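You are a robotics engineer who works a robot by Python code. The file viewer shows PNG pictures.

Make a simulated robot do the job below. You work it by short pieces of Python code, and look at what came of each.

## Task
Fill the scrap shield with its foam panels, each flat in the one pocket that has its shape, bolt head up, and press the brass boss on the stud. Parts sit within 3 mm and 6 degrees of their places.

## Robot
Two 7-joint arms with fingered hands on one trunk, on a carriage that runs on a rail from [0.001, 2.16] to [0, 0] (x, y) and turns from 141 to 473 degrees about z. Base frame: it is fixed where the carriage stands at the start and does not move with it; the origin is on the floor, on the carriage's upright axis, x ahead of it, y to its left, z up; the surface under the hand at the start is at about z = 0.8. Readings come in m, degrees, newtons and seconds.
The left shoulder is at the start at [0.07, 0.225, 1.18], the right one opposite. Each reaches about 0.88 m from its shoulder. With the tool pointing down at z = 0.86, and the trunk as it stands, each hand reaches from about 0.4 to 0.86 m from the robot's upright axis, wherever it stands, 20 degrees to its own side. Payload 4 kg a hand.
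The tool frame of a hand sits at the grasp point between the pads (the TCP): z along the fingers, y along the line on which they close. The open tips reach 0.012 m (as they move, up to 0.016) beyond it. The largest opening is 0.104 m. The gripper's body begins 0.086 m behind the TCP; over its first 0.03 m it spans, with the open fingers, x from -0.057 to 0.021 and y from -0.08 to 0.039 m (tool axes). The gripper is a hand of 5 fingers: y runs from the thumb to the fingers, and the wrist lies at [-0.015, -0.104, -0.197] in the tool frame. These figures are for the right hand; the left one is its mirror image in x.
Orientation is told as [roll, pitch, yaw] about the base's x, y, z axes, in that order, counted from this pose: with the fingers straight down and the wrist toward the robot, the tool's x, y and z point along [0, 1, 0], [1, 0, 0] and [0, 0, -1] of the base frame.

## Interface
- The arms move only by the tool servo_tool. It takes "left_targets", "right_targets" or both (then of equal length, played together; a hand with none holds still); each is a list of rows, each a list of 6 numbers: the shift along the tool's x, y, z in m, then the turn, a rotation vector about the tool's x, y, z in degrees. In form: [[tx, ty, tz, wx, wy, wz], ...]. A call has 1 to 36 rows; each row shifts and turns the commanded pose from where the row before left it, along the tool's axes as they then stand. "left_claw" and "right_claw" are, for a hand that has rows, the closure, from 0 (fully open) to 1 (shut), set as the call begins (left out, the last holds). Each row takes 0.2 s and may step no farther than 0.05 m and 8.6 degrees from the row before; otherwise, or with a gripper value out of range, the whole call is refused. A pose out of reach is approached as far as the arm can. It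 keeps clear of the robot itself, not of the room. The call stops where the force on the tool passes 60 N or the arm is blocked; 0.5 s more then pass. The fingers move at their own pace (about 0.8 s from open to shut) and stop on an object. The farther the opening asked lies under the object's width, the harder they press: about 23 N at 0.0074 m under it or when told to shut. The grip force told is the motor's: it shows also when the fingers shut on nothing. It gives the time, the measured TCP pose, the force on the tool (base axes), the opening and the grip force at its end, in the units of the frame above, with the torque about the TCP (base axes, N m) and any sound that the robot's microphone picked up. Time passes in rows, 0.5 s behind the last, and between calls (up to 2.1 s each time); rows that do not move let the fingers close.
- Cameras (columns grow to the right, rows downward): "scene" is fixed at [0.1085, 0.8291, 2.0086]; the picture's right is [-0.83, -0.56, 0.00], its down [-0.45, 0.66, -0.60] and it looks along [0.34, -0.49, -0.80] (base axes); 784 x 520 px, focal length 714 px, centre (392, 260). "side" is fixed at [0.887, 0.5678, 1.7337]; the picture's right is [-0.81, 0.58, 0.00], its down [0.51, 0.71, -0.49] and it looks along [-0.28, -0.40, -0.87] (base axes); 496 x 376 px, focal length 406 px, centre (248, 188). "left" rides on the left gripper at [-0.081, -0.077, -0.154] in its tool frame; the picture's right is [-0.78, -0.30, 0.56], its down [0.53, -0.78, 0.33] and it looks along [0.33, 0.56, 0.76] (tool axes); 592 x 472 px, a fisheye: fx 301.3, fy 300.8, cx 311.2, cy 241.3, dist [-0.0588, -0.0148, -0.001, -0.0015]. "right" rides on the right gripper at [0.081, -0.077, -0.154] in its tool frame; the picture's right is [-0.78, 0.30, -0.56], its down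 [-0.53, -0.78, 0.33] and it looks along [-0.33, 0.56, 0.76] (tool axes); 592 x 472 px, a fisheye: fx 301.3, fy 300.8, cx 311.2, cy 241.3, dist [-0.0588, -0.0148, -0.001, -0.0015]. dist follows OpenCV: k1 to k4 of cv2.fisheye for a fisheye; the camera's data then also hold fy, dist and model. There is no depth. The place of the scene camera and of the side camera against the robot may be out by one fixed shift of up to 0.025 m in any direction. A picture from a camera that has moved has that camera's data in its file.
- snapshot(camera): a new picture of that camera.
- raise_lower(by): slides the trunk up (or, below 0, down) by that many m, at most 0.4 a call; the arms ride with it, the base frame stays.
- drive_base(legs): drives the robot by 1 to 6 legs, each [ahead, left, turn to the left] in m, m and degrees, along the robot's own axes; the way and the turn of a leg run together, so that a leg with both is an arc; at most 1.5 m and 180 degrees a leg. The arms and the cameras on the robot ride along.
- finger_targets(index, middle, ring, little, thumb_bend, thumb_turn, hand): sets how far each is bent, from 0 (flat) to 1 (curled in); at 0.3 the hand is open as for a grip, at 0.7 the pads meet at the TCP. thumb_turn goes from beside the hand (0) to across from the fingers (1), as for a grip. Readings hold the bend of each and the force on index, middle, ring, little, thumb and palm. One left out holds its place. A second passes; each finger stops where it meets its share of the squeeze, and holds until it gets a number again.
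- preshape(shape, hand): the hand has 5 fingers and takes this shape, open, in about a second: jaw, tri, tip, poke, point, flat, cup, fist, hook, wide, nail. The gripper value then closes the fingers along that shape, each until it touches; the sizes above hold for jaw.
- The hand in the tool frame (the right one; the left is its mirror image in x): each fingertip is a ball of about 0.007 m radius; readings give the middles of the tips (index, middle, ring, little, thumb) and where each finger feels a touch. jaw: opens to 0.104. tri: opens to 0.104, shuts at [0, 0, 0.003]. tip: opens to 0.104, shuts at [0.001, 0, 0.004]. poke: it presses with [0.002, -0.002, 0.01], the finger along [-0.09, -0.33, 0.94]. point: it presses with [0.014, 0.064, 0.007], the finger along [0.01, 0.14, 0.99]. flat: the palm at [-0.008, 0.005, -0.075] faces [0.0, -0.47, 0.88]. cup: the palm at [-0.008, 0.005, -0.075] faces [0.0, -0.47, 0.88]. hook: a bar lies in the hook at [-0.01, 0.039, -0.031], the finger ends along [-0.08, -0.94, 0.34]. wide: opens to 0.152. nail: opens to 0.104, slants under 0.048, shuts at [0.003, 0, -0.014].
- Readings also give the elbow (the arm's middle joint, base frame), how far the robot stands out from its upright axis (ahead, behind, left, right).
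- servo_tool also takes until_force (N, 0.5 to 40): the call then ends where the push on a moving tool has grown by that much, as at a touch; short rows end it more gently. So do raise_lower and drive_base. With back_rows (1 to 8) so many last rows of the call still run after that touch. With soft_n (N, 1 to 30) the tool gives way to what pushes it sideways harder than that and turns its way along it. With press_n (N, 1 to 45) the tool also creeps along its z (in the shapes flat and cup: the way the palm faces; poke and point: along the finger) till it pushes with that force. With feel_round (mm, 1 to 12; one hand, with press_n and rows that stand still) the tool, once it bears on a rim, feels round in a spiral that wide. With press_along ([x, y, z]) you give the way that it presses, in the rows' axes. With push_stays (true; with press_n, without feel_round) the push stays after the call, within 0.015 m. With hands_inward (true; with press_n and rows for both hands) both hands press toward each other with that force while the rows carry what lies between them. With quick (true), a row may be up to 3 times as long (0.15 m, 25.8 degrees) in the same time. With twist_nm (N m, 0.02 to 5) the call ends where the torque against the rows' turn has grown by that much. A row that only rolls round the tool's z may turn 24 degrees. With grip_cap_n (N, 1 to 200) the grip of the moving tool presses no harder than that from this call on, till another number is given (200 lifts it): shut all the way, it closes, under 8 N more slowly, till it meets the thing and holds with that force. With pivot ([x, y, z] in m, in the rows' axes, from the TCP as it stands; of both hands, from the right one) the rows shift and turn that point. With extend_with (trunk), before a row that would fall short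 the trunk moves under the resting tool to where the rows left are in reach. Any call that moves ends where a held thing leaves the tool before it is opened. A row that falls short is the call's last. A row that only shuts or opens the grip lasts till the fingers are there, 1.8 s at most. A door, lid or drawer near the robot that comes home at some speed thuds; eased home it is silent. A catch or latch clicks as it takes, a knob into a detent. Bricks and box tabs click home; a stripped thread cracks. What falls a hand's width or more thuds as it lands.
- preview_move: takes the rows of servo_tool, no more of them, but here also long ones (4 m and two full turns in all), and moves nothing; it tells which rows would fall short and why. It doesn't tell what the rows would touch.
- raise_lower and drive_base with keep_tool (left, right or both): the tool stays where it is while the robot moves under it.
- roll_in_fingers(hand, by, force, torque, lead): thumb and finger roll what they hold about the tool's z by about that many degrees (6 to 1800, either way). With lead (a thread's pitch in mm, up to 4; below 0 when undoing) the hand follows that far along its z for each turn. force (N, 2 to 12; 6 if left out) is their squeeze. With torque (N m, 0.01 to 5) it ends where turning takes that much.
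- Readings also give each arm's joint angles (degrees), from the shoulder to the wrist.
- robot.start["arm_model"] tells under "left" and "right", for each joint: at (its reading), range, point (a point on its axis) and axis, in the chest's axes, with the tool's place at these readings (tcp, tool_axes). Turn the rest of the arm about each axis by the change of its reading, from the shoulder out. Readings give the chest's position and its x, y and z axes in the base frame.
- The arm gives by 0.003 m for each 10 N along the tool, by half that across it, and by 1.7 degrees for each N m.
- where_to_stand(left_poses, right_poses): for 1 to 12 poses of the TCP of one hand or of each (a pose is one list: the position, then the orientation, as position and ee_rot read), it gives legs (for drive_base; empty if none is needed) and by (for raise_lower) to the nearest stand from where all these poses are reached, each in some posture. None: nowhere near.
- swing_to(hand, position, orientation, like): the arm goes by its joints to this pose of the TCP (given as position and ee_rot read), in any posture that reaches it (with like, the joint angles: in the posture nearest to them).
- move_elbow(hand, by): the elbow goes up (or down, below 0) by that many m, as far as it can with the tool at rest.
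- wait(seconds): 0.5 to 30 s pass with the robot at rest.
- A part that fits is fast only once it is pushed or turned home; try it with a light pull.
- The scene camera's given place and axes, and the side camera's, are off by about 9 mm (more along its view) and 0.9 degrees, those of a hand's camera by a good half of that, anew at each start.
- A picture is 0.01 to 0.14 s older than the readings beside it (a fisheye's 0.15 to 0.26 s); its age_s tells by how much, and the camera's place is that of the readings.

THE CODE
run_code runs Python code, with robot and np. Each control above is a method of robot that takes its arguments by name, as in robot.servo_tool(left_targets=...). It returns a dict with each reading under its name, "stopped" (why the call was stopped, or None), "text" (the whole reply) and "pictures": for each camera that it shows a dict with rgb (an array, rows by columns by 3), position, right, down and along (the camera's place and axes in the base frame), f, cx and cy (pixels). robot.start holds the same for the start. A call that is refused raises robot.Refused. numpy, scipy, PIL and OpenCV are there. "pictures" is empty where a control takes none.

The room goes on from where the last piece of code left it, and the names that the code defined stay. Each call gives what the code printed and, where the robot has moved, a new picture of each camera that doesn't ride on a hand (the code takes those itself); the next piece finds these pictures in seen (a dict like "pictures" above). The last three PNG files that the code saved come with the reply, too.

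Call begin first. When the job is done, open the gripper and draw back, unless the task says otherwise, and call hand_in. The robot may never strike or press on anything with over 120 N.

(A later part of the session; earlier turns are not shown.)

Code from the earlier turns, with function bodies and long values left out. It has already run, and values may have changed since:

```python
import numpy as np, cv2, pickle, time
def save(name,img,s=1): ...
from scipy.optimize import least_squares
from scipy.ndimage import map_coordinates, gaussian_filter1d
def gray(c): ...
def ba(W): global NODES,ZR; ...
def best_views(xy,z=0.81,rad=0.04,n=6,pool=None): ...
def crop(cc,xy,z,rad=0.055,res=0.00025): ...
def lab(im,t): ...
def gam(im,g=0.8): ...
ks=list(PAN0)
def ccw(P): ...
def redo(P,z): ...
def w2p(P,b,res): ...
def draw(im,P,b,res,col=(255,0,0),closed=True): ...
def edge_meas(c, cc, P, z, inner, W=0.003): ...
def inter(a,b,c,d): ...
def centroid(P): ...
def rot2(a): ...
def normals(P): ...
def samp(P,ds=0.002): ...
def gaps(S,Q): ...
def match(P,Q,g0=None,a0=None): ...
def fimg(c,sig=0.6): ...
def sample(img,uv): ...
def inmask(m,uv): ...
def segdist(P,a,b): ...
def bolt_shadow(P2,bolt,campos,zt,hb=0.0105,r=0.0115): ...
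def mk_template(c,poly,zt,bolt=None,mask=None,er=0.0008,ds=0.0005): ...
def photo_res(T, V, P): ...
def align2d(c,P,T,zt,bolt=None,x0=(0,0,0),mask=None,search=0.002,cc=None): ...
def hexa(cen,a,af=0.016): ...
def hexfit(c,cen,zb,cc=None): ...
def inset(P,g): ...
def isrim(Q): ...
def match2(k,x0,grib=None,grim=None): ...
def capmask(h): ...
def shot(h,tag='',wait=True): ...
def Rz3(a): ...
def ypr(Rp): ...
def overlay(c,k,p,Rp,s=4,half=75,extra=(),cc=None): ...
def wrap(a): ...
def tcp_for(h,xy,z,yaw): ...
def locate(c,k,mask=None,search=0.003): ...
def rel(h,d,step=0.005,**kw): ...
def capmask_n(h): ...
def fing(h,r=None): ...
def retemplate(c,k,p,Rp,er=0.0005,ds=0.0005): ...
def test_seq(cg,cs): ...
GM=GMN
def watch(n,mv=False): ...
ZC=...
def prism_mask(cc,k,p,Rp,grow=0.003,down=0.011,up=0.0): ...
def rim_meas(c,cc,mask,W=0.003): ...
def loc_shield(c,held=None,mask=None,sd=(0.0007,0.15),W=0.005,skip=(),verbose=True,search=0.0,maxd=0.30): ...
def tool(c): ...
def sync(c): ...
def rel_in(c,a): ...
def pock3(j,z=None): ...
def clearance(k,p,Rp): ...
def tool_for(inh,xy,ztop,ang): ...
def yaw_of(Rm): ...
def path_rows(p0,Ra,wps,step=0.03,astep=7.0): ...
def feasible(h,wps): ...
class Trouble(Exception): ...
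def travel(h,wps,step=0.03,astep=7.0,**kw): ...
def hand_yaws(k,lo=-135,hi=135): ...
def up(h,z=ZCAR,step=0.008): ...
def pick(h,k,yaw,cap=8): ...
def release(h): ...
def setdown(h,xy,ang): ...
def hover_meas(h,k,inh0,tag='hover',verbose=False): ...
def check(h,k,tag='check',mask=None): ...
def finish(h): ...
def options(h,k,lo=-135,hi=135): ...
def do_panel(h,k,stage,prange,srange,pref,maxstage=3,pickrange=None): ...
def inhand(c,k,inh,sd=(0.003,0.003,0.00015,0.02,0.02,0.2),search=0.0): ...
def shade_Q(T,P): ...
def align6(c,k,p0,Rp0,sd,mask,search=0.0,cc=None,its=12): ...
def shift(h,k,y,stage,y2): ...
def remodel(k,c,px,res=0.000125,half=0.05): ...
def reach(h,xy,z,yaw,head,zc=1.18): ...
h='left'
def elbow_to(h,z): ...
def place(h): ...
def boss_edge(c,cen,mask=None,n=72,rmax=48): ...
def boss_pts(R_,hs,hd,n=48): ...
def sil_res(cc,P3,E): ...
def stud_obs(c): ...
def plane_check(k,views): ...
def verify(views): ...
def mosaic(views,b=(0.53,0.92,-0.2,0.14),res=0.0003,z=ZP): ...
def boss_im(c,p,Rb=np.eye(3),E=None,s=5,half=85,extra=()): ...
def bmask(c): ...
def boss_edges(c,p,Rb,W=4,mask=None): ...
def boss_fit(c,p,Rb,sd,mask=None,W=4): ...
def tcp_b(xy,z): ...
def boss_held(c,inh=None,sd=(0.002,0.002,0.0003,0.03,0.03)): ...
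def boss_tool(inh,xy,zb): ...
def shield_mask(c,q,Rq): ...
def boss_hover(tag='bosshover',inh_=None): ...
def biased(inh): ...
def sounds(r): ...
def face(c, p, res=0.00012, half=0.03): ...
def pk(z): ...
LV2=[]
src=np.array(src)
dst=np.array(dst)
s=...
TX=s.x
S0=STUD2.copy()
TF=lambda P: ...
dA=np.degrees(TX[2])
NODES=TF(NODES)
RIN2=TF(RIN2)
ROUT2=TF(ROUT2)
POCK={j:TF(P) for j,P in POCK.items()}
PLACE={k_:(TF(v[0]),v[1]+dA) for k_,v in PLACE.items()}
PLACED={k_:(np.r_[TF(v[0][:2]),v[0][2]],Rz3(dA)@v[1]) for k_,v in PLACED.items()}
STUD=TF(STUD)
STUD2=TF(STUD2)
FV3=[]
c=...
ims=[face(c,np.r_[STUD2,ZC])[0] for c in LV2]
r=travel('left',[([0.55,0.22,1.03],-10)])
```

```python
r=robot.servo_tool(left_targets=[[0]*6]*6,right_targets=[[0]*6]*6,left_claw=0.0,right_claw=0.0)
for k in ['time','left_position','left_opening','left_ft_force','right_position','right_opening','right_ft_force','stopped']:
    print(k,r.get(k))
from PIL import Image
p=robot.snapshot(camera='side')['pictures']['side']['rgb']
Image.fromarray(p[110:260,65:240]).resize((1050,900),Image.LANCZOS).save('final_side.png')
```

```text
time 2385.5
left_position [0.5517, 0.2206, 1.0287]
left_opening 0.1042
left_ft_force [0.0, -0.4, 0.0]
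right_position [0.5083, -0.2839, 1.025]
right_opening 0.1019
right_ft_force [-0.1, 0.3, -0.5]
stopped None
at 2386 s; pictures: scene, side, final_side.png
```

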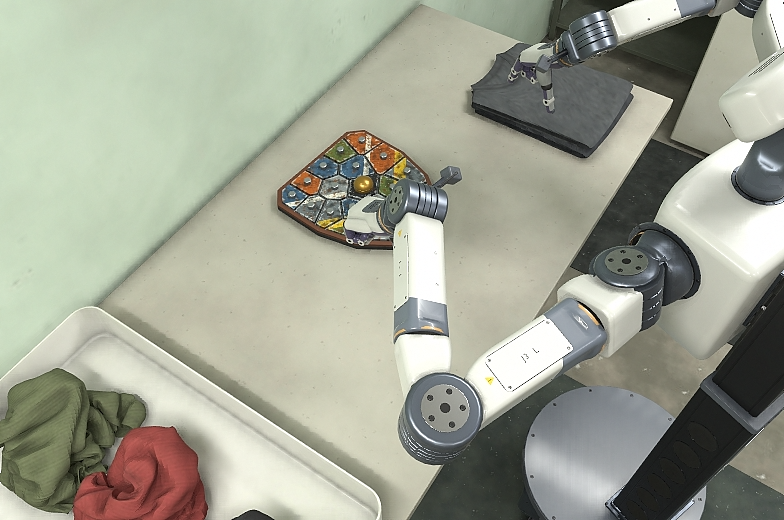

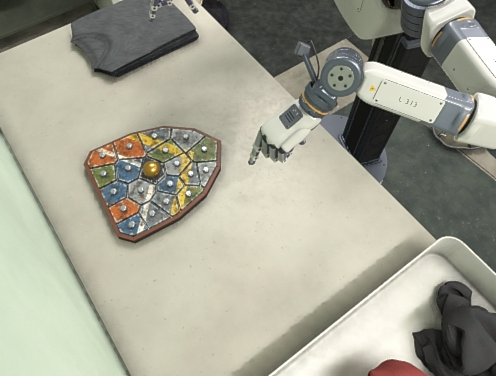

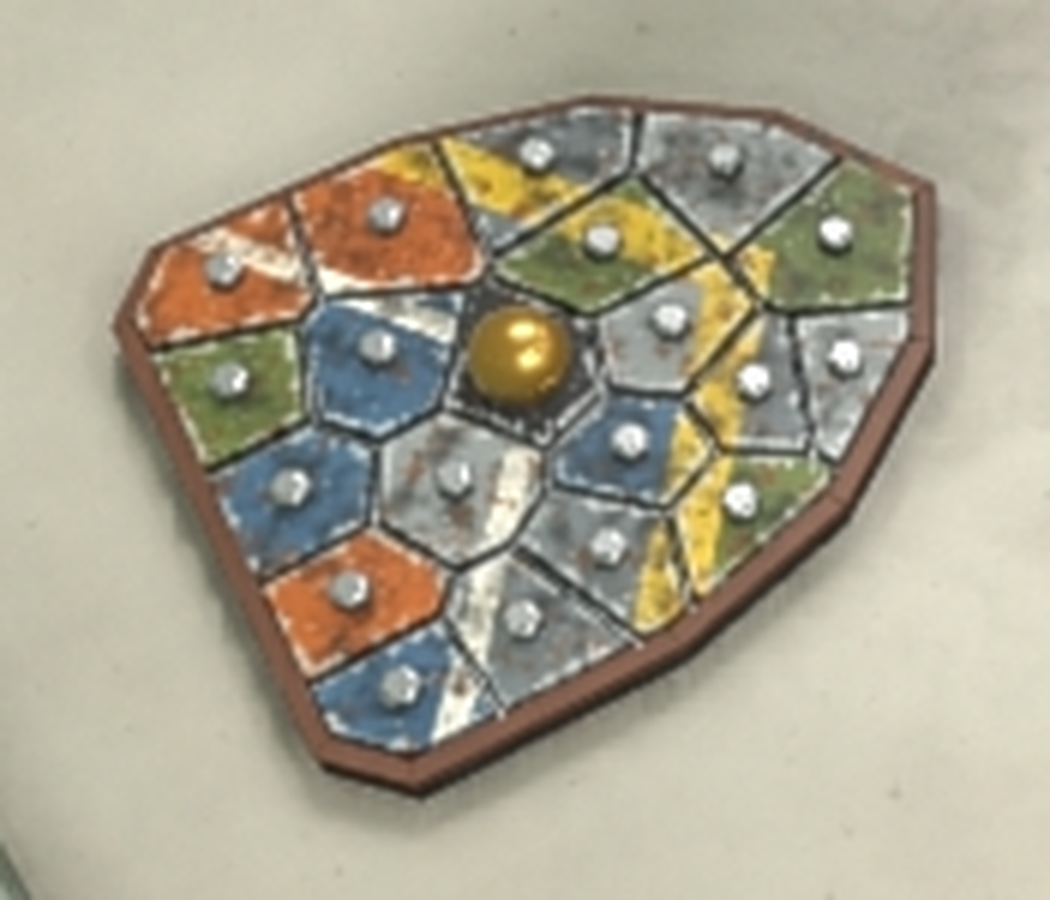

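Request:
hand_in()

```text
Handed in.
```

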